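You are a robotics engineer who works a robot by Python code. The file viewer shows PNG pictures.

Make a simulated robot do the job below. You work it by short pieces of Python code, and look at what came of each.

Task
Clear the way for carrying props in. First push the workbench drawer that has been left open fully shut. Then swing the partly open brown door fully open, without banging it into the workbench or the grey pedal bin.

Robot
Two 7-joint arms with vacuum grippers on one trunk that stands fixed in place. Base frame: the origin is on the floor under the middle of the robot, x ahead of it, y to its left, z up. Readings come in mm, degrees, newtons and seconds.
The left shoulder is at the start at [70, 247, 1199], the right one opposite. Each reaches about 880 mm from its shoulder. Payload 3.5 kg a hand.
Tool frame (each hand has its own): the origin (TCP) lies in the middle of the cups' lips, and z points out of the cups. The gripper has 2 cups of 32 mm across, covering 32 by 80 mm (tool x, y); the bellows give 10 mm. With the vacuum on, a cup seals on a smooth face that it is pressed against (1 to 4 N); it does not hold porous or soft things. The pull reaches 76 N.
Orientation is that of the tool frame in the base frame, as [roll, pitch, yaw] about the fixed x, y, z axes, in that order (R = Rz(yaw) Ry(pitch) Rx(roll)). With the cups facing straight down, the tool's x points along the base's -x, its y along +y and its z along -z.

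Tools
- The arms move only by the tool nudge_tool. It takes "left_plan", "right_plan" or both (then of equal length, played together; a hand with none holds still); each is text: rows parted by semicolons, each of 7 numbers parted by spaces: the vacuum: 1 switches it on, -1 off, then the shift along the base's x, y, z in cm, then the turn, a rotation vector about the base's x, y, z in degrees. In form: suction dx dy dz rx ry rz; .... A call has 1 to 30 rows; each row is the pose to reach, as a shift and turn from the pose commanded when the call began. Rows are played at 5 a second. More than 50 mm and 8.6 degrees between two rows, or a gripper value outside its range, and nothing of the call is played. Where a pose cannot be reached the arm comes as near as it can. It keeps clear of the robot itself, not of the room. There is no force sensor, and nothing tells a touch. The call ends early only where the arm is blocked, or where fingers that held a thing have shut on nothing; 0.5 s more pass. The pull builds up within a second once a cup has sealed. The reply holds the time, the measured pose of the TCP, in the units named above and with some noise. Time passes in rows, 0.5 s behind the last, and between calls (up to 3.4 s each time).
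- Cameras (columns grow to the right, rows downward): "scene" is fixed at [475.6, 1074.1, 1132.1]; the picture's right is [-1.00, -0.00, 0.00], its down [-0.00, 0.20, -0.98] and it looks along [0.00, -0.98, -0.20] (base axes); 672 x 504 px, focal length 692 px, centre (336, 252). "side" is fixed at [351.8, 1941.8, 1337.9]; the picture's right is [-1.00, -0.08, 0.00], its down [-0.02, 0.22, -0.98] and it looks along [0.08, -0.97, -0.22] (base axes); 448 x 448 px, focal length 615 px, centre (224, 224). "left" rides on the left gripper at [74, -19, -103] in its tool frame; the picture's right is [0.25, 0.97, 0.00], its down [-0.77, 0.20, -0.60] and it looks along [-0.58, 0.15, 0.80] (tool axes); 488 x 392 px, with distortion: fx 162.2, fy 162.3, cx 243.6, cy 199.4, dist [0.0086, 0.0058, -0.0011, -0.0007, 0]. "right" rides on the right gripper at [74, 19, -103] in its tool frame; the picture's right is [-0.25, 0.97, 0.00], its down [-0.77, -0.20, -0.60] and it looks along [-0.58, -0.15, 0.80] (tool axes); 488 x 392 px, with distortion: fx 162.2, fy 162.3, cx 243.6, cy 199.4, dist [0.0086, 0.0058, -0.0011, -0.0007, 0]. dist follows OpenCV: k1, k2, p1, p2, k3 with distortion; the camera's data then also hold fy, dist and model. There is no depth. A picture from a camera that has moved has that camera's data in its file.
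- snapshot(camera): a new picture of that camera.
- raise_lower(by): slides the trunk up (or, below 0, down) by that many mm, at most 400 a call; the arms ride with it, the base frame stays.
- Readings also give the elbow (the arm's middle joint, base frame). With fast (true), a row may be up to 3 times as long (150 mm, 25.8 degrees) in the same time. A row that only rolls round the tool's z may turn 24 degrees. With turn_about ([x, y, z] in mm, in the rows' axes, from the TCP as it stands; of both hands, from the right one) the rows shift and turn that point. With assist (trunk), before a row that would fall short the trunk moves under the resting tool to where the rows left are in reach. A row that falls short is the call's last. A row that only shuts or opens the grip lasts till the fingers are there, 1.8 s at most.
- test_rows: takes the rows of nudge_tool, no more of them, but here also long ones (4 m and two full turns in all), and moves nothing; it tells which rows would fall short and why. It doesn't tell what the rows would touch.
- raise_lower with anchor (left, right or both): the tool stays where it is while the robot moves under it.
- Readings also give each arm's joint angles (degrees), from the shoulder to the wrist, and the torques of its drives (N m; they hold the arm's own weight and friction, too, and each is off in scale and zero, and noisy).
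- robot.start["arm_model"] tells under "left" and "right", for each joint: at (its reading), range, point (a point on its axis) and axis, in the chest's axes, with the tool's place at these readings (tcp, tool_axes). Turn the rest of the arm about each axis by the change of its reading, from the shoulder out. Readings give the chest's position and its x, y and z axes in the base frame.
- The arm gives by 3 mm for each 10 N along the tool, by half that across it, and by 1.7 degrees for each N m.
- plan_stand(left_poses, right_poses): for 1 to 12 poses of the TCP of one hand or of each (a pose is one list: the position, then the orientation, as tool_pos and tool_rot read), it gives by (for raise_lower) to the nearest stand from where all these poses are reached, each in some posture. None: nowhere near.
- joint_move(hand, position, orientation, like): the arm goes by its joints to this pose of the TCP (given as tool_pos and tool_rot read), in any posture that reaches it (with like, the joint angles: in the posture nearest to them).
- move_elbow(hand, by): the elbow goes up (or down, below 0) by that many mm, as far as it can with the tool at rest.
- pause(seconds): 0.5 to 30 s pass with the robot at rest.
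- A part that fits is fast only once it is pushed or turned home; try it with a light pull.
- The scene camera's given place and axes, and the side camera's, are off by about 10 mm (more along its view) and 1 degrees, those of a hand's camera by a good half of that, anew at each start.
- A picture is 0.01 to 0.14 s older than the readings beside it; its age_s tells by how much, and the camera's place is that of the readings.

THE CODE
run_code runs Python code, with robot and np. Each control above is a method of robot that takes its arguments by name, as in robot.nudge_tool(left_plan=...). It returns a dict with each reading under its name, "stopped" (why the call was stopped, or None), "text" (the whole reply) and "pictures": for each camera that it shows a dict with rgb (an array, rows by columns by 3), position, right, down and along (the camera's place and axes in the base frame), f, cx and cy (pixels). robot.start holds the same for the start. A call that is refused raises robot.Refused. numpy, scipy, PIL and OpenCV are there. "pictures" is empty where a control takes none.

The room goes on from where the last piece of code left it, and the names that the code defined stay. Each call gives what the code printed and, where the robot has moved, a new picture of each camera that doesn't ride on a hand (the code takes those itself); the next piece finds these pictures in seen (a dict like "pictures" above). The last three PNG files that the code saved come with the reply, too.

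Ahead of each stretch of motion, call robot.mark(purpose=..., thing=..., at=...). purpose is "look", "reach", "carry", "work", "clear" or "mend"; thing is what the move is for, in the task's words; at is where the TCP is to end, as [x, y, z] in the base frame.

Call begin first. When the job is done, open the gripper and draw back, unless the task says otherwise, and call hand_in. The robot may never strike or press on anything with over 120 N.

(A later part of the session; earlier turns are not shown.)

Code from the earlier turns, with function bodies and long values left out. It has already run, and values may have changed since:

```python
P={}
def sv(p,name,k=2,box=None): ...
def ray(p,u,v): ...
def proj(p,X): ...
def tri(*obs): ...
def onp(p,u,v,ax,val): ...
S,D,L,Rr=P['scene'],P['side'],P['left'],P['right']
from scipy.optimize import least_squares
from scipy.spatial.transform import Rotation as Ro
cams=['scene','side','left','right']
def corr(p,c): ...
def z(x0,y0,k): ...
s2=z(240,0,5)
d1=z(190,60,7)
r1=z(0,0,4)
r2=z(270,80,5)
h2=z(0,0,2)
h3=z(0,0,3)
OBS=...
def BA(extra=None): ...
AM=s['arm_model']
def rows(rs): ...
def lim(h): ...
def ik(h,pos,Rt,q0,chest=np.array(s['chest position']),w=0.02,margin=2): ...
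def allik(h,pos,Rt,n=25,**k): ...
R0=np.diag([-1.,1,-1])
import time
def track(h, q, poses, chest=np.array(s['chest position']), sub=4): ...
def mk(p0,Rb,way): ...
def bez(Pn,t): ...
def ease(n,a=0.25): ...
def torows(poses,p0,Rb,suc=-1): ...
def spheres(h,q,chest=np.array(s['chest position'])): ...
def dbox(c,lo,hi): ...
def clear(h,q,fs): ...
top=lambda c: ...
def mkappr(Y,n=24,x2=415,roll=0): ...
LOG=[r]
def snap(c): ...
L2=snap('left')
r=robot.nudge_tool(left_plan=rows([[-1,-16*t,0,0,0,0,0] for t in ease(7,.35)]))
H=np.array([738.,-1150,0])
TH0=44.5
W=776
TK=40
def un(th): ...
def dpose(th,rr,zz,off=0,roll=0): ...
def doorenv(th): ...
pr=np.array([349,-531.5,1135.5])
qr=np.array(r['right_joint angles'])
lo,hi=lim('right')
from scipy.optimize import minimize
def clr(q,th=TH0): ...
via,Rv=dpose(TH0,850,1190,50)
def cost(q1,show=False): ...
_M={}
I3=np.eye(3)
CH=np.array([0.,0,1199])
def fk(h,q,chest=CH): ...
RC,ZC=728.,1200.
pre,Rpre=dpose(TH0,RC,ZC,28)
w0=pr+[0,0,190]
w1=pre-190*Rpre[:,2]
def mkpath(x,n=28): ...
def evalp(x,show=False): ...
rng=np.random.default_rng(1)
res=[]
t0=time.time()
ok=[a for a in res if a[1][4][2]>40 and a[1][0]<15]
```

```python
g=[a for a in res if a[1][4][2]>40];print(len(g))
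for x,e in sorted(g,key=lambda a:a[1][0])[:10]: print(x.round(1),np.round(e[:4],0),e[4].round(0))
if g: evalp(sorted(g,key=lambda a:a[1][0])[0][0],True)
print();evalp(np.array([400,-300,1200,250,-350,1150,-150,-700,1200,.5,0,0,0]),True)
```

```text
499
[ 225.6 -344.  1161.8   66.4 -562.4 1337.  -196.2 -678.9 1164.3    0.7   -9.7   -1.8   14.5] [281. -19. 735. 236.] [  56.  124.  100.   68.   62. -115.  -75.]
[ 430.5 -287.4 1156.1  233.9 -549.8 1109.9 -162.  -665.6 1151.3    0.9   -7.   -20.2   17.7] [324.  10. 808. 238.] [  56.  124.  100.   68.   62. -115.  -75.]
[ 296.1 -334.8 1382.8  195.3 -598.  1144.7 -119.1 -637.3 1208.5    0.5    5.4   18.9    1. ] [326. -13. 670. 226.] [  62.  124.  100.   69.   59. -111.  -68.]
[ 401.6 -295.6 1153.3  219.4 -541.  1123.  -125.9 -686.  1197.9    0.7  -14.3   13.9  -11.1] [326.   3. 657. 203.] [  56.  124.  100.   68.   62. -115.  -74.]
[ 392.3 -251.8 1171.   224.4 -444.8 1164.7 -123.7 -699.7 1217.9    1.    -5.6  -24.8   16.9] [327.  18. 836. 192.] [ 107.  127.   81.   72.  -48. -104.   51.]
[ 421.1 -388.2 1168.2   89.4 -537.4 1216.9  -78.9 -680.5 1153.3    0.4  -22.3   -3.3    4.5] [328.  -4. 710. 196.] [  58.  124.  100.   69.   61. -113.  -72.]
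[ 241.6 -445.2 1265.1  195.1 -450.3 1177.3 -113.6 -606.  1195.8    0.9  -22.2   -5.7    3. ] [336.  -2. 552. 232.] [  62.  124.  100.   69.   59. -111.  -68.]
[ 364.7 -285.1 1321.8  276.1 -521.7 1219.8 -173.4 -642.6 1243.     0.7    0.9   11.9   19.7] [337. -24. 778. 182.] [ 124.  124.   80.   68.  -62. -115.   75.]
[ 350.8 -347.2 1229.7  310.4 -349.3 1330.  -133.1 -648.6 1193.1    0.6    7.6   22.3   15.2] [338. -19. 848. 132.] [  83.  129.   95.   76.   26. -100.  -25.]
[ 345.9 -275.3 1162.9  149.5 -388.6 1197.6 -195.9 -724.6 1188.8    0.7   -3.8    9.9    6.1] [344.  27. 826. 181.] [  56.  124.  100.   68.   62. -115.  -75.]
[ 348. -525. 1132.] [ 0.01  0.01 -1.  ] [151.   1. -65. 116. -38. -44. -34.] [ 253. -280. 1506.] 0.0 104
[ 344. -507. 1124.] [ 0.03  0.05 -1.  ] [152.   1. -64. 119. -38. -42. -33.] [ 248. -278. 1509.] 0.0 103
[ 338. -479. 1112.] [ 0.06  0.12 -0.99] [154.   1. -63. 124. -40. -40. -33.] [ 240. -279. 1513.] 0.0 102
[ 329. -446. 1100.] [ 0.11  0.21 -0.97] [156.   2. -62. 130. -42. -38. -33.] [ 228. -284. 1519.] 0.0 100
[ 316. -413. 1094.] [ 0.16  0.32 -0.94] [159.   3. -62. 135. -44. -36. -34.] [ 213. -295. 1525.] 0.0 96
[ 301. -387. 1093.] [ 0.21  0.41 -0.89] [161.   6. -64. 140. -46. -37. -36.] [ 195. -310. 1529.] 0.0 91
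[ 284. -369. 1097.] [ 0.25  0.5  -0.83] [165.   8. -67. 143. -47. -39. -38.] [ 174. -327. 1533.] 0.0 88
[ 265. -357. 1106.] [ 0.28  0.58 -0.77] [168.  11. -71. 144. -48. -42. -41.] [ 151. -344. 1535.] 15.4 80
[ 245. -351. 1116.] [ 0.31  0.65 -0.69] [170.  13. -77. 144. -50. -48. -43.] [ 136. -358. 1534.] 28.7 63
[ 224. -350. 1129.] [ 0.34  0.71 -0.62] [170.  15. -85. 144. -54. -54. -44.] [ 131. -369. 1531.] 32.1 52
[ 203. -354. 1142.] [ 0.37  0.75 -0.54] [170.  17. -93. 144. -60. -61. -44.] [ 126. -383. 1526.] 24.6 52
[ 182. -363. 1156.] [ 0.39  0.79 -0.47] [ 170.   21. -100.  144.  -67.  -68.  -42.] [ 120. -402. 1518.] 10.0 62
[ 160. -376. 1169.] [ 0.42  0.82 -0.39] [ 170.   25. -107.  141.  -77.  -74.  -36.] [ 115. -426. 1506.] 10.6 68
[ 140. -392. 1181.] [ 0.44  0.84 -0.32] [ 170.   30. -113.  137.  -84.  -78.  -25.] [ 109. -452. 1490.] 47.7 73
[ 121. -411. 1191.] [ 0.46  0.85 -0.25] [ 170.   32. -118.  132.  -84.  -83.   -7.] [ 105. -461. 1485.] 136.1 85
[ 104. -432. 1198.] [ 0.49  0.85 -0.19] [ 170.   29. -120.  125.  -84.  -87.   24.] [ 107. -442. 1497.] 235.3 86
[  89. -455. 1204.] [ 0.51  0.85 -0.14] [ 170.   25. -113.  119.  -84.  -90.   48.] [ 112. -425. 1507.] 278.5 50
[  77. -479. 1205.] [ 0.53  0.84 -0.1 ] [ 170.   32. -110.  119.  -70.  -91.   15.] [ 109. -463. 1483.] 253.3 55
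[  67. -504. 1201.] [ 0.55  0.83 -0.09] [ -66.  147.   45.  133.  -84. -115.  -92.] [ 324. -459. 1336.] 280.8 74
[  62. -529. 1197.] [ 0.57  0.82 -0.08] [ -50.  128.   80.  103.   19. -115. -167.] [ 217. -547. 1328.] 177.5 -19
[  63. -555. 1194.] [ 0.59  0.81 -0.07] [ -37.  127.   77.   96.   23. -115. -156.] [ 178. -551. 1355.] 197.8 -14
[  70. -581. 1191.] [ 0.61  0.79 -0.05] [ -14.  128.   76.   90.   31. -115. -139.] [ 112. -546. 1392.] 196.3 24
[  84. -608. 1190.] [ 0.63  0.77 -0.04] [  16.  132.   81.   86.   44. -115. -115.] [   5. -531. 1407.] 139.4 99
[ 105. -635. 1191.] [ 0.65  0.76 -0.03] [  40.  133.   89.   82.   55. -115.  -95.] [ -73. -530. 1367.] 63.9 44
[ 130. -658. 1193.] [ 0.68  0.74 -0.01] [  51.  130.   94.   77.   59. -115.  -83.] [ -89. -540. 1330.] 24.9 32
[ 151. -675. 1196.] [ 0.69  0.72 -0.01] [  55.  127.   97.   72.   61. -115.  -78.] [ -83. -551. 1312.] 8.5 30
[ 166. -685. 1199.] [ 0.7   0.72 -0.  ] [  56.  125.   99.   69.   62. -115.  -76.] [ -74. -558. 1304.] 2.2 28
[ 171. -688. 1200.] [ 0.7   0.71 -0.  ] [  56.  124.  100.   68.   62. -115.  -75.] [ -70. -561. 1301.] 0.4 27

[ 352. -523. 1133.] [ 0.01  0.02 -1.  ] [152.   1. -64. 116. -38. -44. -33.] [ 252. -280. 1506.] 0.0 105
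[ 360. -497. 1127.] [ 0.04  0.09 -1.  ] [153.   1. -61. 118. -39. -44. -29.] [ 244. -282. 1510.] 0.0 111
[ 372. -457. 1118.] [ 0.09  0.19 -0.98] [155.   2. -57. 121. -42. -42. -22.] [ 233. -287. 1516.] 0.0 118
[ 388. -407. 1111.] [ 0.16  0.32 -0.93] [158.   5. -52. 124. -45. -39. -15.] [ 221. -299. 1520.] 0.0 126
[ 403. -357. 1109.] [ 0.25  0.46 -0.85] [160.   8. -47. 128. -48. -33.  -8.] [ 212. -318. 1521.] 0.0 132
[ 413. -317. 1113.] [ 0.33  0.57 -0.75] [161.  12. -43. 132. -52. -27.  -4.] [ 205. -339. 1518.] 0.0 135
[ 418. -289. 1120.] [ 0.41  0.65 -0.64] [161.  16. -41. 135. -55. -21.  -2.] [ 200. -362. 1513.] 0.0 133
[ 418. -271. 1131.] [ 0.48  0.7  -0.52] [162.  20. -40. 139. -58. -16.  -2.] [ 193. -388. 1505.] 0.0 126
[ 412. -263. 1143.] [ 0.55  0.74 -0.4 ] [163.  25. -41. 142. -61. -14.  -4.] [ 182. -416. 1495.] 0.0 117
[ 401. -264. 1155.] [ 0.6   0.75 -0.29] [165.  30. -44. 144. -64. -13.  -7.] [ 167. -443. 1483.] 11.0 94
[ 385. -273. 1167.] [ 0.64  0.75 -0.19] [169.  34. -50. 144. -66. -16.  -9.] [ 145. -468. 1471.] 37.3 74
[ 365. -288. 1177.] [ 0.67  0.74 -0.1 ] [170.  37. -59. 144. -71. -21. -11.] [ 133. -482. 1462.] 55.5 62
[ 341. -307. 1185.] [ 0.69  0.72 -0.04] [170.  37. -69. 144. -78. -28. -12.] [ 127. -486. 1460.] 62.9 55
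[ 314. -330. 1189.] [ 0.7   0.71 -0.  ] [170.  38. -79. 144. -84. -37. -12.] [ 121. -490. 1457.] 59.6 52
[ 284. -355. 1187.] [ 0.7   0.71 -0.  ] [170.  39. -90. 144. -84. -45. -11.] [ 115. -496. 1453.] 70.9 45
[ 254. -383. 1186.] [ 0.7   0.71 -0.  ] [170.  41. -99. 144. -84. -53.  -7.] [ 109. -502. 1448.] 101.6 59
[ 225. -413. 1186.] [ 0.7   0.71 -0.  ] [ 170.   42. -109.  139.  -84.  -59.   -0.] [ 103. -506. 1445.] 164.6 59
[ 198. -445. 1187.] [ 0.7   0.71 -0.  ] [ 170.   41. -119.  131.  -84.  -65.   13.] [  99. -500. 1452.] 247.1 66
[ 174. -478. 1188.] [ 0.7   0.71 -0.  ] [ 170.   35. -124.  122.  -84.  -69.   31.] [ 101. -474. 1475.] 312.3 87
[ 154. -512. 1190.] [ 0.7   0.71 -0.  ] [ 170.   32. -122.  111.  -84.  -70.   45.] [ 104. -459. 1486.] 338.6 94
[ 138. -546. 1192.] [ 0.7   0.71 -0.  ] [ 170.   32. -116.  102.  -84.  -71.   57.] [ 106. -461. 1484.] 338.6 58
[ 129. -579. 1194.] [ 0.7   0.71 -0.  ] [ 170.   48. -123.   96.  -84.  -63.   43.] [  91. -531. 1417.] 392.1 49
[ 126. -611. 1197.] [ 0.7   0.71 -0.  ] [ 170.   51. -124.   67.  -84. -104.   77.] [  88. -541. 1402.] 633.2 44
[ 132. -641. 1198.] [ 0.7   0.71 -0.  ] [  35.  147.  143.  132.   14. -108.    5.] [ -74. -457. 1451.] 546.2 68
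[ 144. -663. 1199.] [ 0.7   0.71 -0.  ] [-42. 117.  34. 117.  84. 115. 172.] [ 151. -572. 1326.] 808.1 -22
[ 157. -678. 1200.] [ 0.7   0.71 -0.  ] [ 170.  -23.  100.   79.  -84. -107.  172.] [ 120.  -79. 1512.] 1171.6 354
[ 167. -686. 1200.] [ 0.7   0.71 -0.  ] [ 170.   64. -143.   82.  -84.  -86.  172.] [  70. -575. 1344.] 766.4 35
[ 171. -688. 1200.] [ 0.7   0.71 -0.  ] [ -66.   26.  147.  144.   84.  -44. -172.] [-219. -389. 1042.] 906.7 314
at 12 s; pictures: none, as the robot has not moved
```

```python
RC,ZP=730.,1188.
def epose(th,tilt,off=0,side=0):
    # pivot = upper rim of upper cup on the door's back face
    u,n=un(th);piv,Rf=dpose(th,RC,ZP,off)
    up=np.array([0,0,1.]);sy=np.sign(Rf[:,1]@up)
    ax=np.cross(up,n)   # turns n downwards
    Rm=(Ro.from_rotvec(n*np.radians(side))*Ro.from_rotvec(ax*np.radians(tilt))).as_matrix()@Rf
    return piv-40*sy*Rm[:,1],Rm
def plan_all(T0,S0,THF,show=False,n1=18,n2=30):
    pre,Rpre=epose(TH0,T0,18,S0);u,n=un(TH0)
    rv=Ro.from_matrix(Rpre@R0.T).as_rotvec();ap=[]
    tt=np.linspace(0,1,400);cur=np.array([bez([pr,(215,-455,1125),(15,-490,1125),pre+70*u-60*n,pre],t) for t in tt])
    sl=np.r_[0,np.cumsum(np.linalg.norm(np.diff(cur,axis=0),axis=1))];sl/=sl[-1]
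    for t in ease(n1,.25):
        ap.append((np.array([np.interp(t,sl,cur[:,i]) for i in range(3)]),Ro.from_rotvec(rv*t).as_matrix()@R0))
    sw=[];ths=[];th_s=TH0-np.degrees(18/RC)
    for t in ease(n2,.22):
        th=th_s+(THF-th_s)*t;k=np.clip((THF-1-th)/(THF-1-TH0),0,1)
        sw.append(epose(th,T0*k,0,S0*k));ths.append(max(th,TH0))
    rest=[epose(th,0) for th in np.arange(THF+3,106,3)];ths+=list(np.arange(THF+3,106,3))
    po=ap+sw+rest;ths=[TH0]*n1+ths
    Q=track('right',qr,po,chest=CH)
    if show:
        for q,(p,Rm),th in zip(Q,po,ths):
            E=doorenv(th)
            c=min((round(f(c)-r),nm,k) for nm,c,r in spheres('right',q) if nm not in('cup','bar') for k,f in E.items())
            print(round(th,1),p.round(0),Rm[:,2],q.round(0),round(np.linalg.norm(fk('right',q)[0]-p),1),round(clr(q)),c)
    return ap,sw,rest
print(epose(TH0,62,0,15)[1][:,2],epose(TH0,62,0,-15)[1][:,2])
sg=15 if epose(TH0,62,0,15)[1][0,2]>epose(TH0,62,0,-15)[1][0,2] else -15
ap,sw,rest=plan_all(64,sg,75,True)
po=ap[1::2]+sw[2::3]+rest
print(robot.test_rows(right_plan=torows(po,pr,R0))['text'],len(po))
```

```text
[ 0.17  0.5  -0.85] [ 0.49  0.17 -0.85]
44.5 [ 346. -530. 1135.] [ 0.  0. -1.] [151.   1. -65. 116. -37. -44. -34.] 0.0 101 (101, 'cam', 'door')
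44.5 [ 336. -524. 1135.] [ 0.01  0.01 -1.  ] [152.   0. -66. 118. -37. -43. -35.] 0.0 97 (97, 'w5', 'door')
44.5 [ 318. -517. 1133.] [ 0.03  0.02 -1.  ] [154.  -1. -68. 122. -37. -42. -36.] 0.0 89 (89, 'w5', 'door')
44.5 [ 293. -508. 1132.] [ 0.06  0.04 -1.  ] [156.  -1. -71. 126. -37. -41. -38.] 0.0 78 (78, 'w6', 'door')
44.5 [ 260. -501. 1131.] [ 0.09  0.06 -0.99] [159.  -1. -76. 131. -36. -40. -42.] 0.0 55 (55, 'w6', 'door')
44.5 [ 226. -498. 1131.] [ 0.12  0.08 -0.99] [161.  -1. -81. 135. -35. -40. -46.] 0.0 39 (39, 'w6', 'door')
44.5 [ 192. -501. 1131.] [ 0.16  0.1  -0.98] [164.   1. -87. 137. -34. -41. -51.] 0.0 34 (34, 'w6', 'door')
44.5 [ 159. -511. 1133.] [ 0.19  0.11 -0.97] [167.   4. -94. 137. -33. -43. -55.] 0.0 41 (41, 'w6', 'door')
44.5 [ 129. -528. 1136.] [ 0.23  0.12 -0.97] [170.   7. -99. 134. -33. -46. -57.] 0.9 47 (47, 'box', 'door')
44.5 [ 106. -552. 1140.] [ 0.27  0.13 -0.95] [ 170.   11. -105.  129.  -37.  -48.  -56.] 2.0 46 (46, 'box', 'door')
44.5 [  91. -582. 1146.] [ 0.3   0.14 -0.94] [ 170.   17. -110.  122.  -44.  -51.  -51.] 2.4 41 (41, 'box', 'door')
44.5 [  85. -615. 1153.] [ 0.34  0.15 -0.93] [ 170.   22. -112.  114.  -53.  -53.  -42.] 2.8 44 (44, 'box', 'door')
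44.5 [  90. -648. 1159.] [ 0.38  0.15 -0.91] [ 170.   28. -114.  105.  -63.  -53.  -30.] 3.1 43 (56, 'box', 'door')
44.5 [ 105. -678. 1165.] [ 0.41  0.15 -0.9 ] [ 170.   33. -114.   96.  -73.  -52.  -17.] 3.5 34 (66, 'body', 'door')
44.5 [ 123. -697. 1169.] [ 0.44  0.15 -0.89] [ 170.   36. -113.   89.  -80.  -49.   -6.] 2.9 31 (67, 'body', 'door')
44.5 [ 140. -705. 1171.] [ 0.46  0.15 -0.88] [ 170.   38. -112.   86.  -84.  -46.   -0.] 1.5 25 (63, 'body', 'door')
44.5 [ 151. -708. 1171.] [ 0.47  0.15 -0.87] [ 170.   39. -111.   85.  -84.  -45.    2.] 1.2 20 (59, 'body', 'door')
44.5 [ 155. -709. 1171.] [ 0.47  0.15 -0.87] [ 170.   39. -110.   85.  -84.  -45.    3.] 0.7 18 (57, 'body', 'door')
44.5 [ 157. -709. 1171.] [ 0.47  0.16 -0.87] [ 170.   39. -110.   84.  -84.  -46.    3.] 1.7 17 (56, 'body', 'door')
44.5 [ 159. -706. 1171.] [ 0.47  0.16 -0.87] [ 170.   38. -109.   86.  -84.  -45.    2.] 0.0 12 (51, 'body', 'door')
44.5 [ 164. -701. 1171.] [ 0.47  0.15 -0.87] [ 169.   37. -109.   88.  -84.  -44.    2.] 0.0 5 (45, 'body', 'door')
44.7 [ 169. -693. 1171.] [ 0.48  0.16 -0.86] [ 167.   36. -109.   90.  -83.  -44.    2.] 0.0 0 (39, 'body', 'door')
45.7 [ 177. -684. 1169.] [ 0.49  0.18 -0.85] [ 167.   36. -108.   91.  -84.  -43.    3.] 0.0 -9 (41, 'body', 'door')
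46.8 [ 188. -672. 1168.] [ 0.52  0.2  -0.83] [ 167.   35. -106.   94.  -84.  -43.    4.] 0.3 -14 (43, 'body', 'door')
48.1 [ 200. -659. 1166.] [ 0.54  0.23 -0.81] [ 167.   34. -105.   96.  -84.  -43.    5.] 0.2 -14 (46, 'body', 'door')
49.5 [ 213. -646. 1165.] [ 0.57  0.26 -0.78] [ 167.   34. -103.   99.  -84.  -42.    6.] 0.2 -17 (48, 'body', 'door')
50.9 [ 226. -632. 1163.] [ 0.6   0.28 -0.75] [ 167.   33. -101.  101.  -84.  -41.    7.] 0.1 -32 (50, 'body', 'door')
52.2 [ 239. -620. 1161.] [ 0.62  0.3  -0.72] [167.  33. -99. 104. -84. -40.   8.] 0.1 -34 (52, 'body', 'door')
53.6 [ 253. -607. 1160.] [ 0.65  0.32 -0.69] [167.  33. -98. 106. -84. -38.   9.] 0.0 -39 (54, 'body', 'door')
55.0 [ 267. -595. 1158.] [ 0.68  0.34 -0.65] [167.  32. -96. 109. -84. -36.  10.] 0.0 -40 (55, 'body', 'door')
56.3 [ 282. -583. 1157.] [ 0.71  0.35 -0.61] [167.  32. -94. 111. -84. -34.  10.] 0.0 -40 (57, 'body', 'door')
57.7 [ 297. -571. 1156.] [ 0.73  0.37 -0.57] [167.  32. -91. 113. -84. -32.  11.] 0.0 -53 (58, 'body', 'door')
59.0 [ 312. -559. 1155.] [ 0.76  0.37 -0.53] [166.  32. -89. 115. -83. -29.  11.] 0.0 -56 (58, 'body', 'door')
60.4 [ 328. -548. 1153.] [ 0.79  0.38 -0.49] [166.  33. -87. 117. -83. -26.  11.] 0.0 -56 (59, 'body', 'door')
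61.8 [ 344. -538. 1152.] [ 0.81  0.38 -0.44] [166.  33. -84. 119. -83. -23.  11.] 0.0 -55 (59, 'body', 'door')
63.1 [ 360. -527. 1152.] [ 0.83  0.38 -0.4 ] [165.  34. -81. 121. -82. -20.  11.] 0.0 -39 (59, 'body', 'door')
64.5 [ 376. -517. 1151.] [ 0.86  0.38 -0.35] [165.  35. -78. 122. -82. -16.  11.] 0.0 -23 (59, 'body', 'door')
65.9 [ 393. -508. 1150.] [ 0.88  0.37 -0.3 ] [164.  36. -74. 124. -82. -13.  11.] 0.0 -23 (58, 'body', 'door')
67.2 [ 410. -499. 1149.] [ 0.9   0.36 -0.25] [164.  37. -70. 125. -81.  -9.  10.] 0.0 -28 (58, 'body', 'door')
68.6 [ 427. -490. 1149.] [ 0.91  0.35 -0.2 ] [163.  39. -66. 125. -81.  -5.   9.] 0.0 -27 (57, 'body', 'door')
69.9 [ 445. -481. 1148.] [ 0.93  0.33 -0.15] [162.  41. -62. 126. -80.  -0.   9.] 0.0 -18 (55, 'body', 'door')
71.3 [ 462. -474. 1148.] [ 0.94  0.32 -0.1 ] [160.  43. -57. 126. -79.   4.   8.] 0.0 -5 (54, 'body', 'door')
72.4 [ 477. -467. 1148.] [ 0.95  0.3  -0.06] [159.  45. -52. 125. -79.   7.   7.] 0.0 9 (52, 'body', 'door')
73.3 [ 490. -463. 1148.] [ 0.96  0.29 -0.02] [158.  46. -48. 125. -78.  10.   6.] 0.0 16 (51, 'body', 'door')
74.1 [ 499. -459. 1148.] [0.96 0.27 0.  ] [156.  47. -45. 124. -78.  12.   5.] 0.0 12 (50, 'body', 'door')
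74.6 [ 505. -457. 1148.] [0.96 0.27 0.  ] [156.  47. -44. 124. -77.  14.   5.] 0.0 13 (50, 'body', 'door')
74.9 [ 509. -456. 1148.] [0.97 0.26 0.  ] [155.  47. -43. 124. -77.  14.   5.] 0.0 14 (50, 'body', 'door')
75.0 [ 510. -455. 1148.] [0.97 0.26 0.  ] [155.  47. -42. 124. -76.  15.   5.] 0.0 14 (50, 'body', 'door')
78 [ 547. -444. 1148.] [0.98 0.21 0.  ] [151.  46. -33. 121. -72.  23.   8.] 0.0 25 (50, 'body', 'door')
81 [ 584. -435. 1148.] [0.99 0.16 0.  ] [146.  43. -25. 118. -67.  30.  12.] 0.0 45 (50, 'body', 'door')
84 [ 622. -428. 1148.] [0.99 0.1  0.  ] [142.  40. -19. 113. -61.  37.  19.] 0.0 72 (50, 'body', 'door')
87 [ 660. -423. 1148.] [1.   0.05 0.  ] [139.  37. -13. 108. -53.  42.  27.] 0.0 101 (50, 'body', 'door')
90 [ 698. -420. 1148.] [1. 0. 0.] [135.  34.  -8. 102. -43.  45.  37.] 0.0 127 (50, 'body', 'door')
93 [ 736. -419. 1148.] [ 1.   -0.05  0.  ] [132.  32.  -2.  95. -32.  46.  46.] 0.0 148 (50, 'body', 'door')
96 [ 775. -420. 1148.] [ 0.99 -0.1   0.  ] [127.  30.   5.  87. -21.  45.  53.] 0.0 168 (50, 'body', 'door')
99 [ 813. -423. 1148.] [ 0.99 -0.16  0.  ] [122.  28.  10.  78. -12.  42.  58.] 0.0 190 (50, 'body', 'door')
102 [ 851. -428. 1148.] [ 0.98 -0.21  0.  ] [116.  26.  15.  66.  -5.  38.  62.] 0.0 215 (50, 'body', 'door')
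105 [ 888. -435. 1148.] [ 0.97 -0.26  0.  ] [109.  22.  20.  50.   1.  31.  65.] 0.0 238 (50, 'body', 'door')
max step 68.2 9.8 10.0
right hand would fall short: row 8 (row 8: joint 1, 5 at its end (1 is at the shoulder); short by 11.0 mm and 1.0 degrees; another posture of the arm reaches the last pose; with assist the robot looks for a place from which the rows are in reach) 29
at 12 s; pictures: scene, side
```

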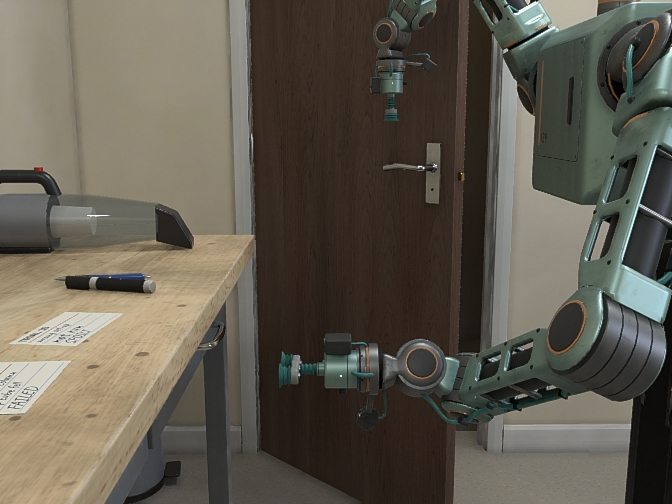

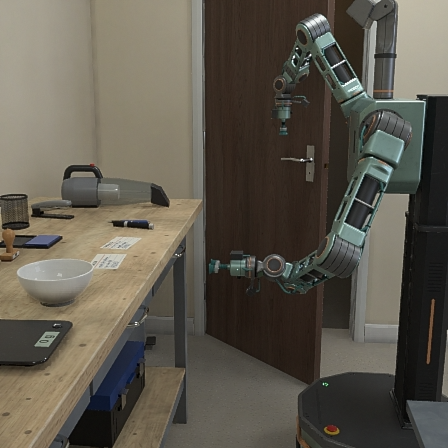

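```python
def plan_all(T0,S0,THF,show=False,n1=18,n2=30):
    pre,Rpre=epose(TH0,T0,18,S0);u,n=un(TH0)
    rv=Ro.from_matrix(Rpre@R0.T).as_rotvec();ap=[]
    tt=np.linspace(0,1,400);cur=np.array([bez([pr,(220,-435,1125),(10,-475,1125),pre+70*u-60*n,pre],t) for t in tt])
    sl=np.r_[0,np.cumsum(np.linalg.norm(np.diff(cur,axis=0),axis=1))];sl/=sl[-1]
    for t in ease(n1,.25):
        ap.append((np.array([np.interp(t,sl,cur[:,i]) for i in range(3)]),Ro.from_rotvec(rv*t).as_matrix()@R0))
    sw=[];ths=[];th_s=TH0-np.degrees(18/RC)
    for t in ease(n2,.22):
        th=th_s+(THF-th_s)*t;k=np.clip((THF-2-th)/(THF-2-TH0),0,1)
        sw.append(epose(th,T0*k,0,S0*k));ths.append(max(th,TH0))
    rest=[epose(th,0) for th in np.arange(THF+3,106,3)];ths+=list(np.arange(THF+3,106,3))
    po=ap+sw+rest;ths=[TH0]*n1+ths
    Q=track('right',qr,po,chest=CH)
    if show:
        for q,(p,Rm),th in list(zip(Q,po,ths))[1::2]:
            E=doorenv(th)
            c=min((round(f(c)-r),nm,k) for nm,c,r in spheres('right',q) if nm not in('cup',) for k,f in E.items())
            print(round(th,1),p.round(0),q.round(0),round(np.linalg.norm(fk('right',q)[0]-p),1),c)
    return ap,sw,rest
for T0,S0 in((66,20),(68,15),(68,22),(70,15),(70,22)):
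    ap,sw,rest=plan_all(T0,S0*np.sign(sg),78,(T0,S0)==(68,22))
    print(T0,S0,robot.test_rows(right_plan=torows(ap[1::2]+sw[2::3]+rest,pr,R0))['text'],robot.test_rows(right_plan=torows(ap+sw[:12],pr,R0))['text'])
```

```text
max step 70.5 10.5 10.7
max step 35.4 3.7 3.7
66 20 every row is in reach every row is in reach
max step 70.4 10.6 10.9
max step 35.3 3.6 3.6
68 15 every row is in reach every row is in reach
44.5 [ 336. -523. 1135.] [152.  -0. -66. 119. -37. -43. -35.] 0.0 (99, 'w5', 'door')
44.5 [ 294. -501. 1132.] [156.  -3. -71. 128. -37. -40. -38.] 0.0 (84, 'w6', 'door')
44.5 [ 225. -487. 1131.] [162.  -3. -81. 138. -35. -38. -47.] 0.0 (55, 'w6', 'door')
44.5 [ 156. -500. 1133.] [169.   1. -95. 140. -32. -40. -58.] 0.0 (62, 'w6', 'door')
44.5 [ 103. -545. 1142.] [ 170.    9. -108.  132.  -38.  -44.  -60.] 1.9 (59, 'box', 'door')
44.5 [  84. -611. 1155.] [ 170.   20. -115.  118.  -53.  -47.  -46.] 2.2 (48, 'box', 'door')
44.5 [ 104. -677. 1168.] [ 170.   30. -115.  102.  -69.  -45.  -25.] 2.3 (38, 'bar', 'door')
44.5 [ 139. -707. 1174.] [ 170.   34. -112.   94.  -76.  -41.  -11.] 0.7 (31, 'bar', 'door')
44.5 [ 155. -710. 1174.] [ 170.   34. -110.   93.  -76.  -39.   -9.] 0.0 (23, 'bar', 'door')
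44.5 [ 160. -707. 1174.] [ 169.   34. -110.   94.  -76.  -39.   -9.] 0.0 (17, 'bar', 'door')
44.9 [ 171. -693. 1174.] [ 167.   32. -109.   97.  -76.  -38.   -9.] 0.0 (5, 'bar', 'door')
47.2 [ 191. -671. 1171.] [ 167.   31. -106.  101.  -77.  -38.   -6.] 0.0 (6, 'bar', 'door')
50.1 [ 218. -642. 1167.] [ 167.   29. -103.  105.  -78.  -38.   -2.] 0.0 (7, 'bar', 'door')
53.1 [ 248. -614. 1163.] [167.  29. -99. 109. -79. -36.   1.] 0.0 (9, 'bar', 'door')
56.1 [ 279. -588. 1160.] [167.  29. -94. 114. -79. -32.   4.] 0.0 (9, 'bar', 'door')
59.1 [ 311. -562. 1157.] [167.  29. -89. 118. -79. -28.   7.] 0.0 (10, 'bar', 'door')
62.0 [ 345. -539. 1154.] [166.  30. -83. 121. -79. -22.   8.] 0.0 (10, 'bar', 'door')
65.0 [ 381. -516. 1152.] [165.  32. -77. 124. -78. -15.   9.] 0.0 (10, 'bar', 'door')
68.0 [ 418. -496. 1150.] [164.  35. -69. 126. -78.  -7.  10.] 0.0 (10, 'bar', 'door')
71.0 [ 456. -478. 1149.] [161.  38. -59. 126. -77.   2.   9.] 0.0 (9, 'bar', 'door')
73.9 [ 495. -461. 1148.] [158.  43. -48. 125. -76.  11.   8.] 0.0 (8, 'bar', 'door')
76.2 [ 525. -451. 1148.] [153.  47. -39. 123. -75.  18.   6.] 0.0 (7, 'bar', 'door')
77.5 [ 542. -446. 1148.] [151.  46. -35. 122. -73.  22.   8.] 0.0 (7, 'bar', 'door')
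78.0 [ 547. -444. 1148.] [151.  46. -34. 121. -72.  23.   8.] 0.0 (7, 'bar', 'door')
84 [ 622. -428. 1148.] [142.  40. -19. 113. -62.  37.  19.] 0.0 (7, 'bar', 'door')
90 [ 698. -420. 1148.] [135.  33.  -8. 102. -43.  45.  37.] 0.0 (7, 'bar', 'door')
96 [ 775. -420. 1148.] [128.  30.   4.  87. -21.  45.  53.] 0.0 (7, 'bar', 'door')
102 [ 851. -428. 1148.] [116.  25.  15.  66.  -5.  38.  62.] 0.0 (7, 'bar', 'door')
max step 70.5 10.8 11.0
max step 35.4 3.7 3.7
68 22 every row is in reach every row is in reach
max step 70.5 10.9 11.2
max step 35.4 3.6 3.6
70 15 every row is in reach every row is in reach
max step 70.6 11.1 11.3
max step 35.4 3.7 3.7
70 22 every row is in reach every row is in reach
at 12 s; pictures: scene, side
```

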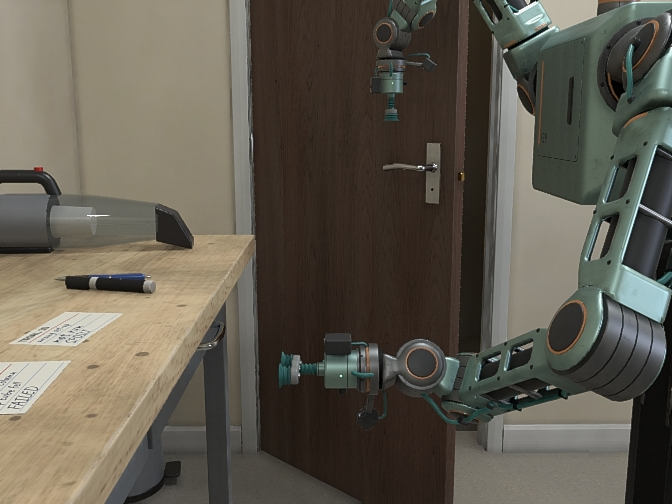

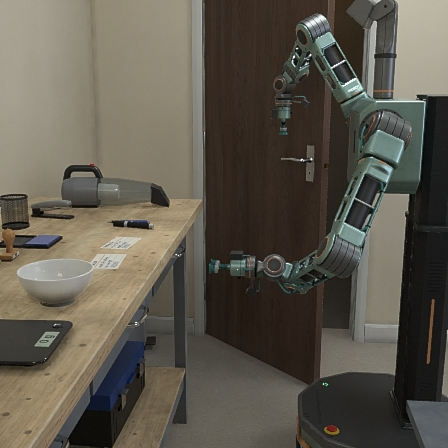

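```python
T0,S0=67,20*np.sign(sg)
ap,sw,rest=plan_all(T0,S0,78)
robot.mark(purpose='reach',thing='brown door',at=[round(float(v)) for v in ap[-1][0]])
r=robot.nudge_tool(right_plan=torows(ap,pr,R0));print(r['text']);LOG.append(r)
rc,Rrc=ap[-1];print(rc,Ro.from_matrix(Rrc).as_euler('xyz',degrees=True))
R4=snap('right');sv(R4,'r.png',3)
```

```text
max step 35.4 3.7 3.7
time: 16.4
left_tool_pos: [556.2, 184.3, 797.4]
left_tool_rot: [118.3, 89.9, 118.2]
left_joint angles: [23.3, 30.8, 97.3, 90.6, -70.3, 20.1, -147.7]
left_joint torques: [13.76, 4.72, 6.15, 3.92, -0.75, -0.73, -0.02]
left_elbow: [199.7, 399.4, 905.8]
right_tool_pos: [153.3, -708.4, 1172.4]
right_tool_rot: [157.1, 19.8, 135.7]
right_joint angles: [169.1, 35.2, -110.9, 91.2, -79.2, -40.5, -5.7]
right_joint torques: [-0.09, -18.3, -2.34, -4.63, -0.58, 0.28, -0.05]
right_elbow: [108.9, -477.7, 1471.4]
right joints allow a turn about the tool's z of: [170.0, -160.0]
trunk travel left (down, up): [-695.0, 145.0]
chest position: [-0.1, 0.5, 1199.6]
chest axes: [[1.0, 0.0, 0.0], [0.0, 1.0, 0.0002], [0.0, -0.0002, 1.0]]
[ 154.68 -709.71 1173.31] [157.   20.  135.5]
at 16 s; pictures: scene, side, r.png
```

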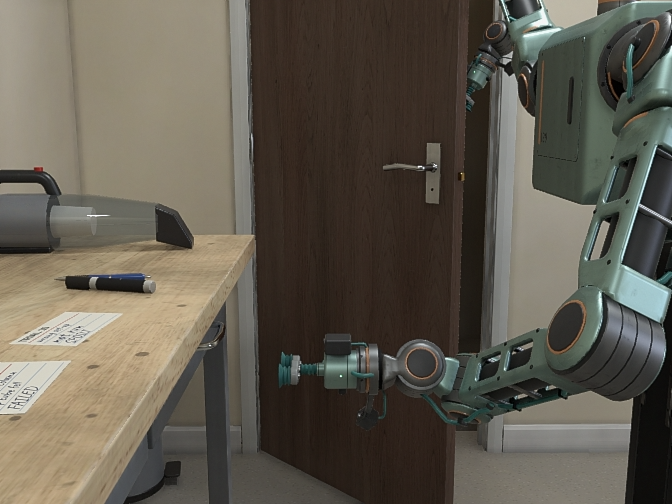

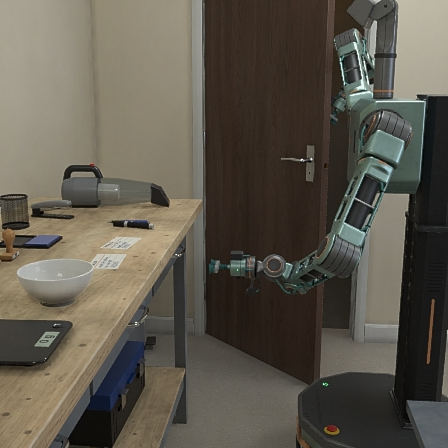

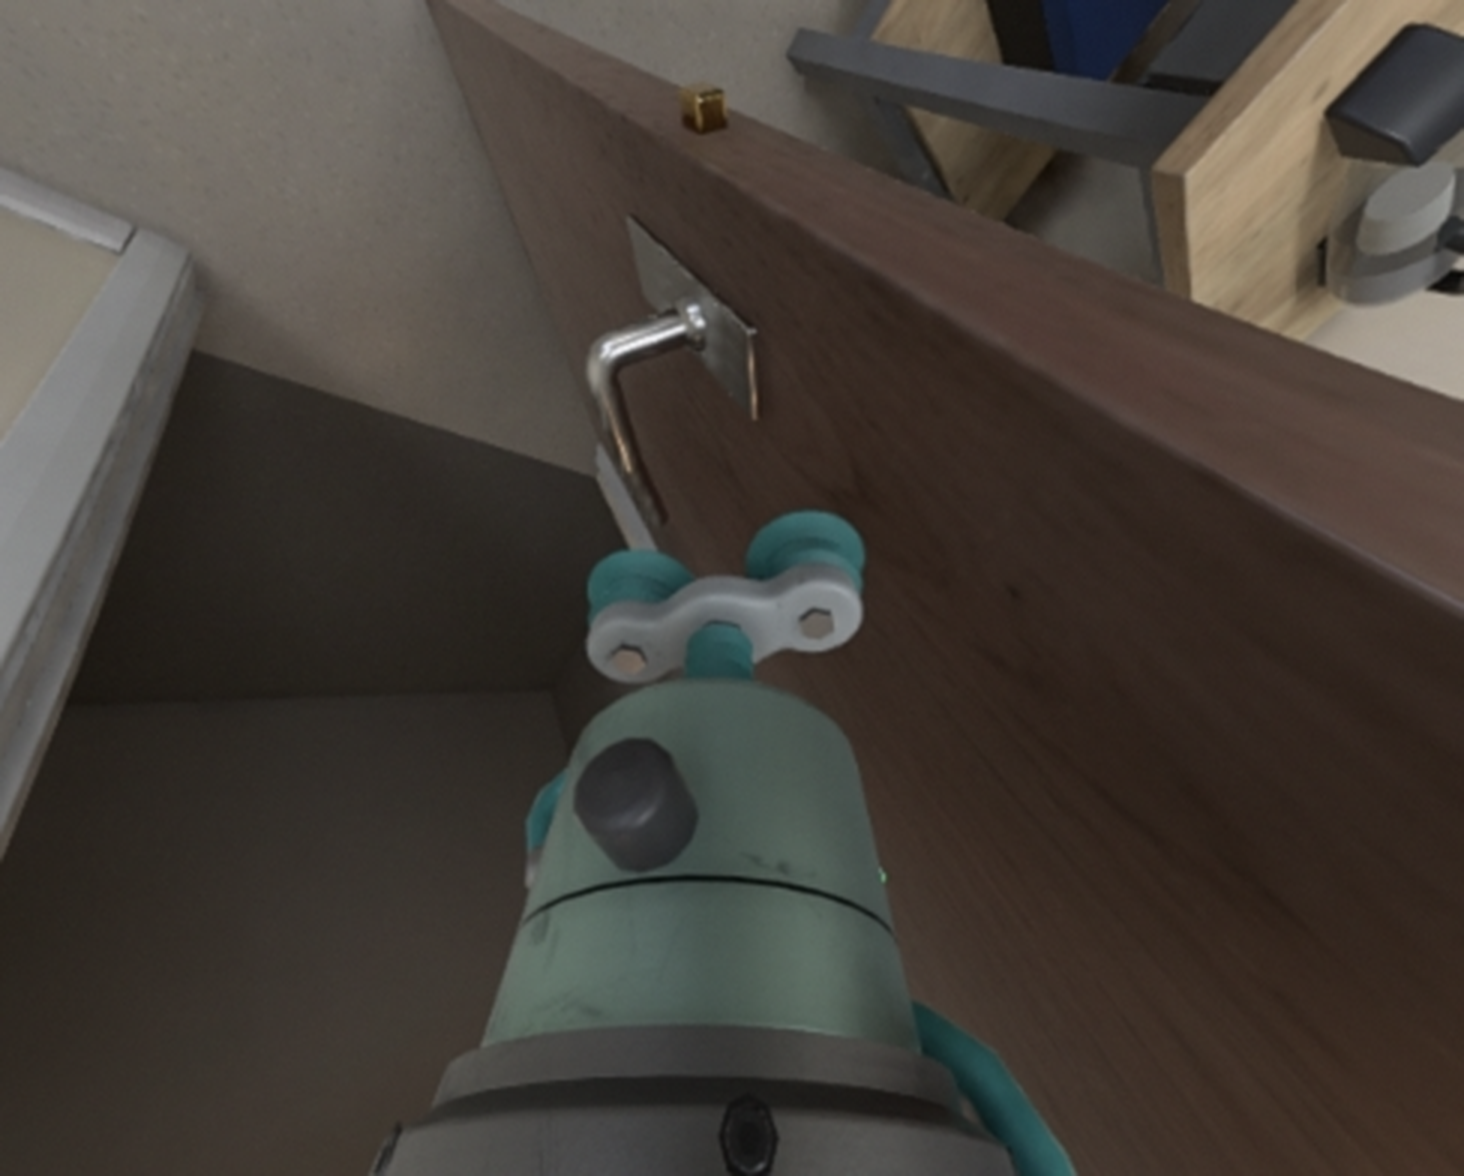

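```python
OBS['bench'].append((R4,*h3(1184,177)))
OBS['leg'].append((R4,*h3(788,55)))
OBS['frame2Bot'].append((R4,*h3(137,229)))
OBS['drNearTop'].append((L2,*h2(650,490)));OBS['drNearBot'].append((L2,*h2(810,315)))
OBS['latch']=[(S,*s2(1110,864)),(D,*d1(955,727)),(R4,*h3(708,97))]
C,X=BA()
Sc,Dc,Lc,Rc=[corr(P[c],C[c]) for c in cams];R4c=corr(R4,C['right'])
def vline(*obs):
    A=[];b=[]
    for p,u,v in obs:
        o,d=ray(p,u,v);nn=np.array([-d[1],d[0]]);nn/=np.linalg.norm(nn);A.append(nn);b.append(nn@o[:2])
    A=np.array(A);x=np.linalg.lstsq(A,np.array(b),rcond=None)[0];return x,A@x-b
fe=vline((R4c,*h3(1460,399)),(R4c,*h3(1000,222)),(R4c,*h3(600,50)),(Rc,*r1(570,2)),(Rc,*r1(700,96)),(Sc,*s2(1077,715)),(Dc,*d1(927,597)))
be=vline((R4c,*h3(1460,612)),(R4c,*h3(1100,400)),(R4c,*h3(800,227)),(Sc,*s2(1123,715)),(Dc,*d1(977,597)))
print(fe,be)
Hh=X['doorHingeBot'][:2];print('W',np.linalg.norm(fe[0]-Hh),'thick',np.linalg.norm(fe[0]-be[0]),'bench dist',X['bench'][1]-Hh[1],'ang',np.degrees(np.arctan2(fe[0][1]-Hh[1],Hh[0]-fe[0][0])))
print('hinge back',onp(R4c,*h3(600,440),2,9))
```

```text
cost 20.1325203177078 117
scene [ -7.12  -1.18 -17.46   0.9    0.29   0.14]
side [ 4.57 -1.62  5.43 -0.54 -0.75 -0.43]
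left [ 0.96 -0.8  -1.37 -0.04 -0.5  -0.4 ]
right [  5.55   6.26 -14.07  -0.17  -0.33  -0.54]
bench [ 648. -346.  901.] [1. 2. 1.] [0.6, 0.2, 0.3, 0.6, 0.4]
drFarTop [ 505. -245.  858.] [1. 2. 1.] [0.5, 0.5, 0.3, 0.4]
drFarBot [ 505. -245.  742.] [1. 2. 1.] [0.3, 0.4]
drNearTop [504. 302. 857.] [1. 3. 1.] [0.5, 0.8, 0.6, 0.1]
drNearBot [504. 302. 742.] [1. 3. 1.] [0.1, 0.2, 0.0]
doorFreeBot [ 183. -603.   10.] [5. 7. 3.] [0.4, 0.3]
doorHingeBot [  736. -1148.    10.] [5. 7. 4.] [0.2, 0.3, 0.2, 0.4]
plTL [ 249. -653. 1080.] [2. 3. 2.] [0.1, 0.1, 0.0]
plTR [ 220. -624. 1081.] [2. 2. 2.] [0.1, 0.4, 0.1]
plBR [ 220. -624.  932.] [2. 2. 2.] [0.3, 0.1, 0.5]
key [ 235. -638.  966.] [2. 2. 2.] [0.1, 0.1, 0.0]
tip [ 354. -688. 1016.] [2. 3. 2.] [0.2, 0.3, 0.0]
eraser [591. -19. 761.] [1. 3. 1.] [0.2, 0.7, 1.0]
knot1 [ 721. -235.  901.] [1. 3. 1.] [0.3, 0.3, 0.2, 0.3]
knot2 [679. 224. 901.] [1. 3. 1.] [0.1, 0.1, 0.0]
knot3 [679. 413. 902.] [1. 4. 1.] [0.2, 0.3, 0.1]
spot [632. -90. 749.] [1. 3. 1.] [0.2, 0.1, 0.2]
spot2 [515. -90. 860.] [1. 3. 1.] [0.3, 0.3, 0.1]
hA [502. -36. 801.] [1. 3. 1.] [0.3, 0.4, 0.5, 0.2]
hB [503.  94. 802.] [1. 3. 1.] [0.3, 0.9, 0.1]
led [ 170. -154.  259.] [3. 3. 3.] [0.3, 0.2]
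estop [173. 152. 265.] [ 7. 11. 11.] [1.0, 0.7]
leg [ 707. -293.   -1.] [7. 8. 4.] [1.2, 0.4, 0.5]
cardC [743. 262. 902.] [1. 4. 1.] [0.1, 0.2, 0.4]
vacRed [1015. -170. 1052.] [3. 4. 2.] [0.3, 0.3, 0.7, 0.3]
frameBot [  797. -1138.     0.] [5. 7. 3.] [0.2, 0.3, 0.1]
frame2Bot [ -104. -1143.     1.] [4. 5. 3.] [0.3, 0.1, 0.2]
latch [ 167. -606. 1010.] [2. 2. 2.] [0.3, 0.5, 0.2]
[array([0.1, 0. ]), array([-0.6, -0.3]), array([-0.4,  0.1]), array([-0.4, -0.4])]
(array([ 187.73, -598.38]), array([ 0.93,  0.53, -0.39,  0.62,  0.88,  0.27, -0.99])) (array([ 158.83, -627.32]), array([ 0.4 , -0.63,  0.13, -0.96,  0.91]))
W 776.6186471926936 thick 40.900000284419896 bench dist 802.099736245522 ang 45.08349342261907
hinge back [  726.3 -1184.7     9. ]
at 16 s; pictures: none, as the robot has not moved
```

```python
H=np.array([736.,-1148,0]);TH0=45.1;TK=41;W=777
piv=rc+40*Rrc[:,1]*np.sign(dpose(TH0,RC,ZP)[1][2,1]);u,n=un(TH0)
gap=-(piv-H)@n-TK;print('pivot r',(piv-H)@u,'gap',gap)
th_s=TH0-np.degrees(gap/RC);THF=78.
p_s,R_s=epose(th_s,T0,0,S0);dp=rc-p_s;dr=Ro.from_matrix(Rrc@R_s.T).as_rotvec();print(dp,np.degrees(dr))
sw=[];suc=[]
for t in ease(30,.24):
    th=th_s+(THF-th_s)*t;k=np.clip((THF-2.5-th)/(THF-2.5-TH0),0,1);b=max(0,1-t/.2)
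    p,Rm=epose(th,T0*k,0,S0*k);sw.append((p+b*dp,Ro.from_rotvec(dr*b).as_matrix()@Rm));suc.append(1 if T0*k<8 else -1)
plan=torows(sw,rc,Rrc,suc);t_=robot.test_rows(right_plan=plan);print(t_['text'],suc)
assert 'every row' in t_['text']
robot.mark(purpose='work',thing='brown door',at=[round(float(v)) for v in sw[-1][0]])
r=robot.nudge_tool(right_plan=plan);print(r['text']);LOG.append(r)
rc,Rrc=sw[-1];print(rc,Ro.from_matrix(Rrc).as_euler('xyz',degrees=True))
R5=snap('right');sv(R5,'r.png',3)
```

```text
pivot r 726.5241873412751 gap 24.636285693967324
[ 0.46 -0.7   0.  ] [ 0.   -0.   -1.33]
max step 21.8 3.8 3.8
every row is in reach [-1, -1, -1, -1, -1, -1, -1, -1, -1, -1, -1, -1, -1, -1, -1, -1, -1, -1, -1, -1, -1, -1, 1, 1, 1, 1, 1, 1, 1, 1]
time: 22.6
left_tool_pos: [555.1, 184.2, 798.0]
left_tool_rot: [89.9, 89.8, 90.0]
left_joint angles: [23.3, 30.8, 97.3, 90.6, -70.4, 20.1, -147.7]
left_joint torques: [14.09, 4.07, 6.22, 3.75, -0.75, -0.73, -0.03]
left_elbow: [203.3, 403.2, 905.2]
right_tool_pos: [543.0, -443.5, 1153.0]
right_tool_rot: [90.9, 1.4, 101.7]
right_joint angles: [153.4, 45.9, -34.0, 122.8, -69.5, 22.8, 7.0]
right_joint torques: [7.92, -20.23, 17.87, -4.43, -0.22, -1.51, 0.66]
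right_elbow: [199.7, -514.7, 1397.9]
right joints allow a turn about the tool's z of: [170.0, -180.0]
trunk travel left (down, up): [-695.0, 145.0]
chest position: [-1.3, -0.5, 1200.3]
chest axes: [[1.0, -0.0001, 0.0011], [0.0001, 1.0, 0.0003], [-0.0011, -0.0003, 1.0]]
[ 544.12 -442.48 1148.  ] [ 90.   0. 102.]
at 23 s; pictures: scene, side, r.png
```

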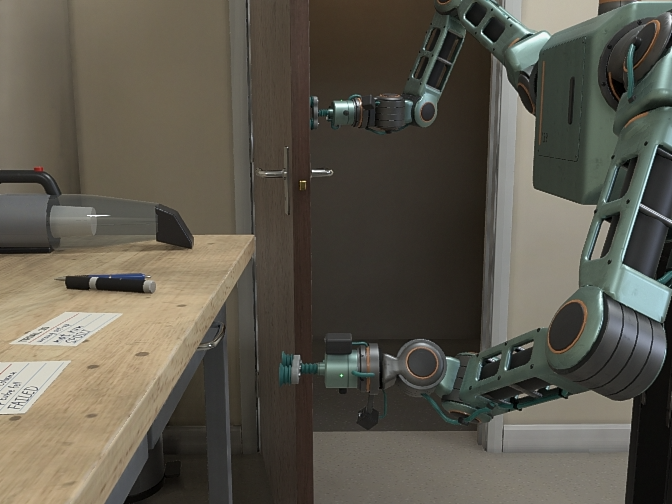

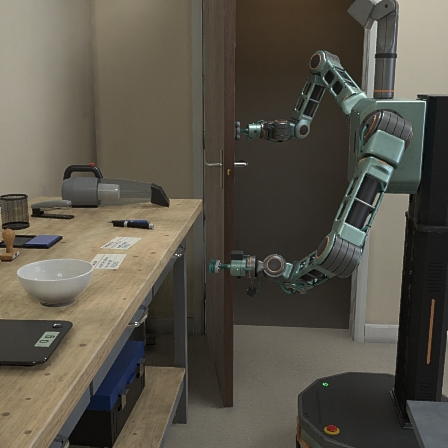

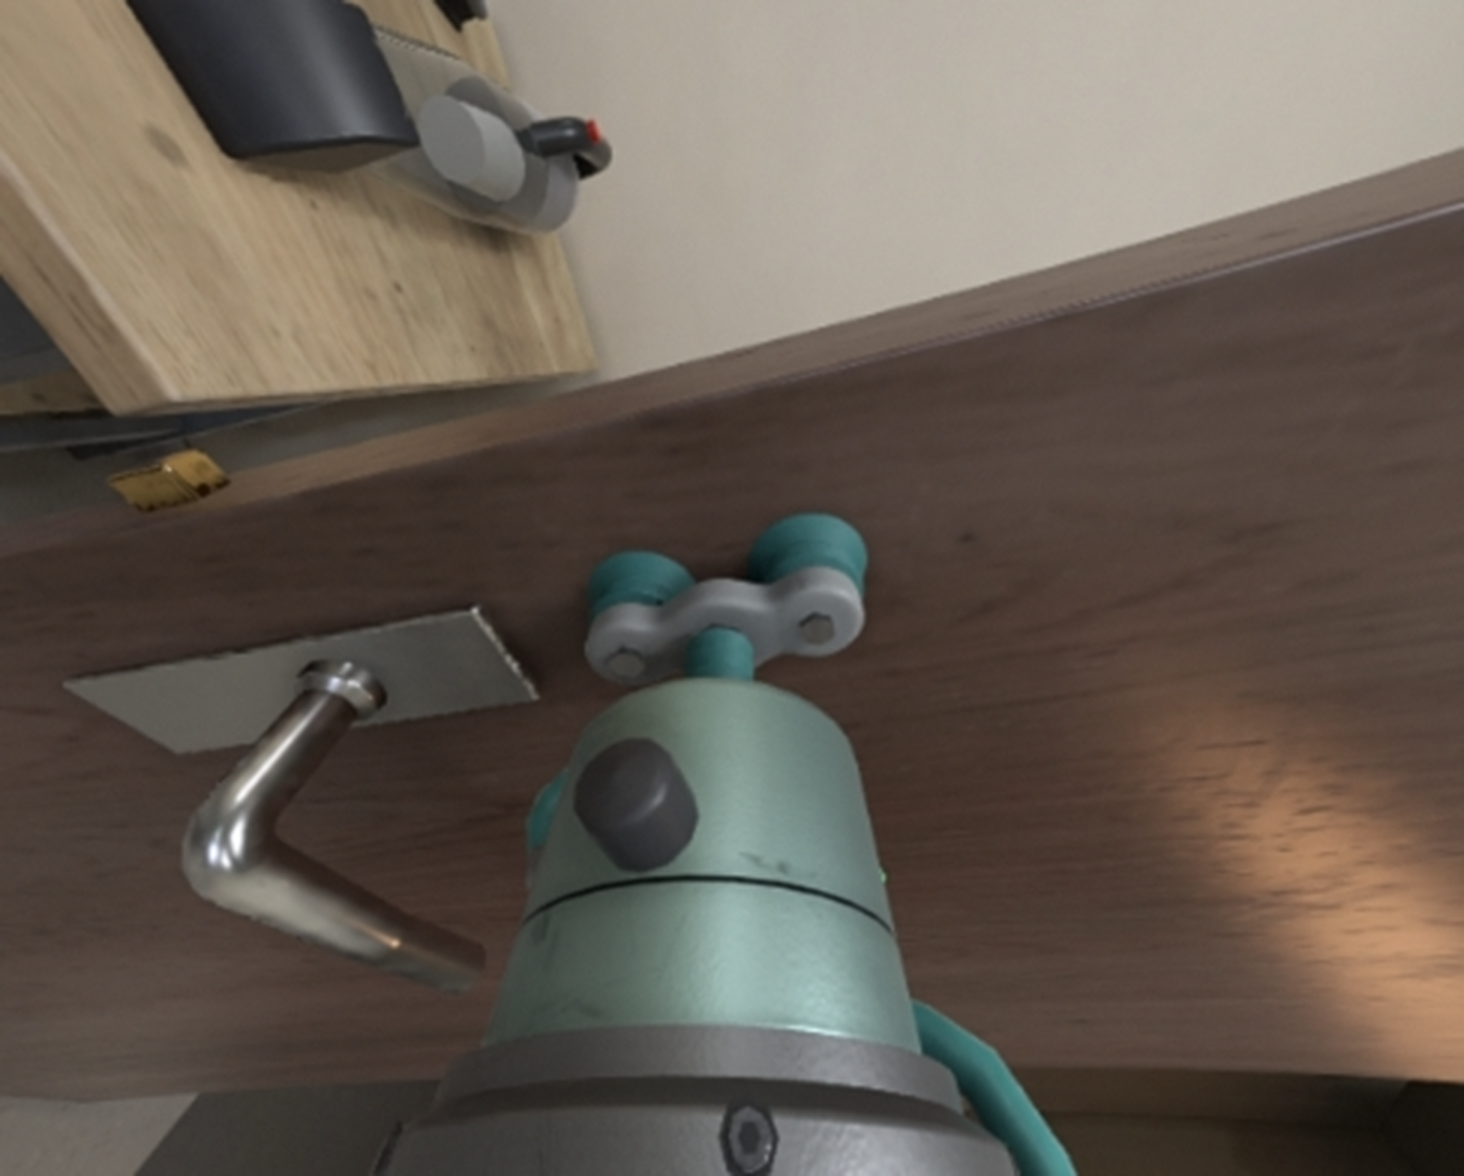

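```python
S5=dict(seen['scene'],name='scene');D5=dict(seen['side'],name='side')
OBS['bench'].append((R5,*h3(172,401)));OBS['knot1'].append((R5,*h3(166,146)));OBS['vacRed'].append((R5,*h3(596,130)))
OBS['benchBack']=[(R5,*h3(597,369)),(Rr,*r2(266,1110)),(L,*h2(279,586))]
C,X=BA(lambda X:[X['benchBack'][2]-X['bench'][2]])
Sc,Dc,Lc,Rc=[corr(P[c],C[c]) for c in cams];R4c=corr(R4,C['right']);R5c=corr(R5,C['right'])
sv(S5,'s.png',7,(230,70,390,230));sv(D5,'l.png',7,(170,290,290,420))
```

```text
cost 24.47398270286933 127
scene [ -9.15  -1.46 -14.06   0.9    0.41   0.25]
side [ 1.53 -1.36  9.74 -0.53 -0.65 -0.3 ]
left [-1.64 -2.09 -1.52 -0.05 -0.6  -0.3 ]
right [  3.65   3.36 -13.54  -0.38  -0.4   -0.38]
bench [ 647. -350.  901.] [1. 2. 1.] [0.5, 0.2, 0.6, 0.6, 0.4, 0.8]
drFarTop [ 505. -248.  858.] [1. 2. 1.] [0.6, 0.5, 0.4, 0.4]
drFarBot [ 504. -247.  742.] [1. 2. 1.] [0.3, 0.5]
drNearTop [504. 299. 857.] [1. 3. 1.] [0.6, 0.8, 0.6, 0.2]
drNearBot [504. 299. 742.] [1. 3. 1.] [0.1, 0.3, 0.1]
doorFreeBot [ 184. -604.   10.] [5. 7. 4.] [0.5, 0.3]
doorHingeBot [  734. -1152.    10.] [4. 7. 4.] [0.2, 0.4, 0.4, 0.7]
plTL [ 247. -653. 1080.] [2. 2. 2.] [0.2, 0.1, 0.1]
plTR [ 219. -624. 1080.] [2. 2. 2.] [0.1, 0.4, 0.1]
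plBR [ 218. -625.  931.] [2. 2. 2.] [0.3, 0.1, 0.4]
key [ 233. -639.  966.] [2. 2. 2.] [0.1, 0.1, 0.0]
tip [ 352. -689. 1016.] [1. 2. 2.] [0.1, 0.4, 0.1]
eraser [591. -22. 761.] [1. 2. 1.] [0.2, 0.7, 1.1]
knot1 [ 720. -238.  901.] [1. 2. 1.] [0.2, 0.3, 0.3, 0.4, 0.2]
knot2 [679. 220. 901.] [1. 3. 1.] [0.1, 0.2, 0.1]
knot3 [679. 409. 901.] [1. 3. 1.] [0.2, 0.3, 0.1]
spot [632. -93. 749.] [1. 2. 1.] [0.2, 0.2, 0.1]
spot2 [514. -93. 859.] [1. 2. 1.] [0.3, 0.3, 0.1]
hA [502. -39. 801.] [1. 2. 1.] [0.3, 0.4, 0.5, 0.2]
hB [503.  91. 801.] [1. 3. 1.] [0.3, 0.9, 0.2]
led [ 172. -156.  258.] [2. 3. 3.] [0.0, 0.0]
estop [174. 150. 265.] [ 6. 11. 11.] [0.8, 0.5]
leg [ 709. -296.   -1.] [7. 7. 4.] [1.2, 0.4, 0.6]
cardC [744. 258. 902.] [1. 3. 1.] [0.2, 0.2, 0.4]
vacRed [1013. -173. 1053.] [2. 2. 2.] [0.2, 0.3, 0.7, 0.6, 1.0]
frameBot [  795. -1142.     0.] [4. 7. 3.] [0.2, 0.2, 0.1]
frame2Bot [ -104. -1141.     2.] [4. 4. 3.] [0.5, 0.1, 0.3]
latch [ 166. -606. 1009.] [1. 2. 2.] [0.3, 0.5, 0.2]
benchBack [1288. -346.  901.] [8. 2. 1.] [0.4, 0.4, 0.7]
[array([-0.4, -0.2]), array([-1.2, -0.6]), array([-0.7,  0. ]), array([-0.8, -0.5])]
at 23 s; pictures: s.png, l.png
```

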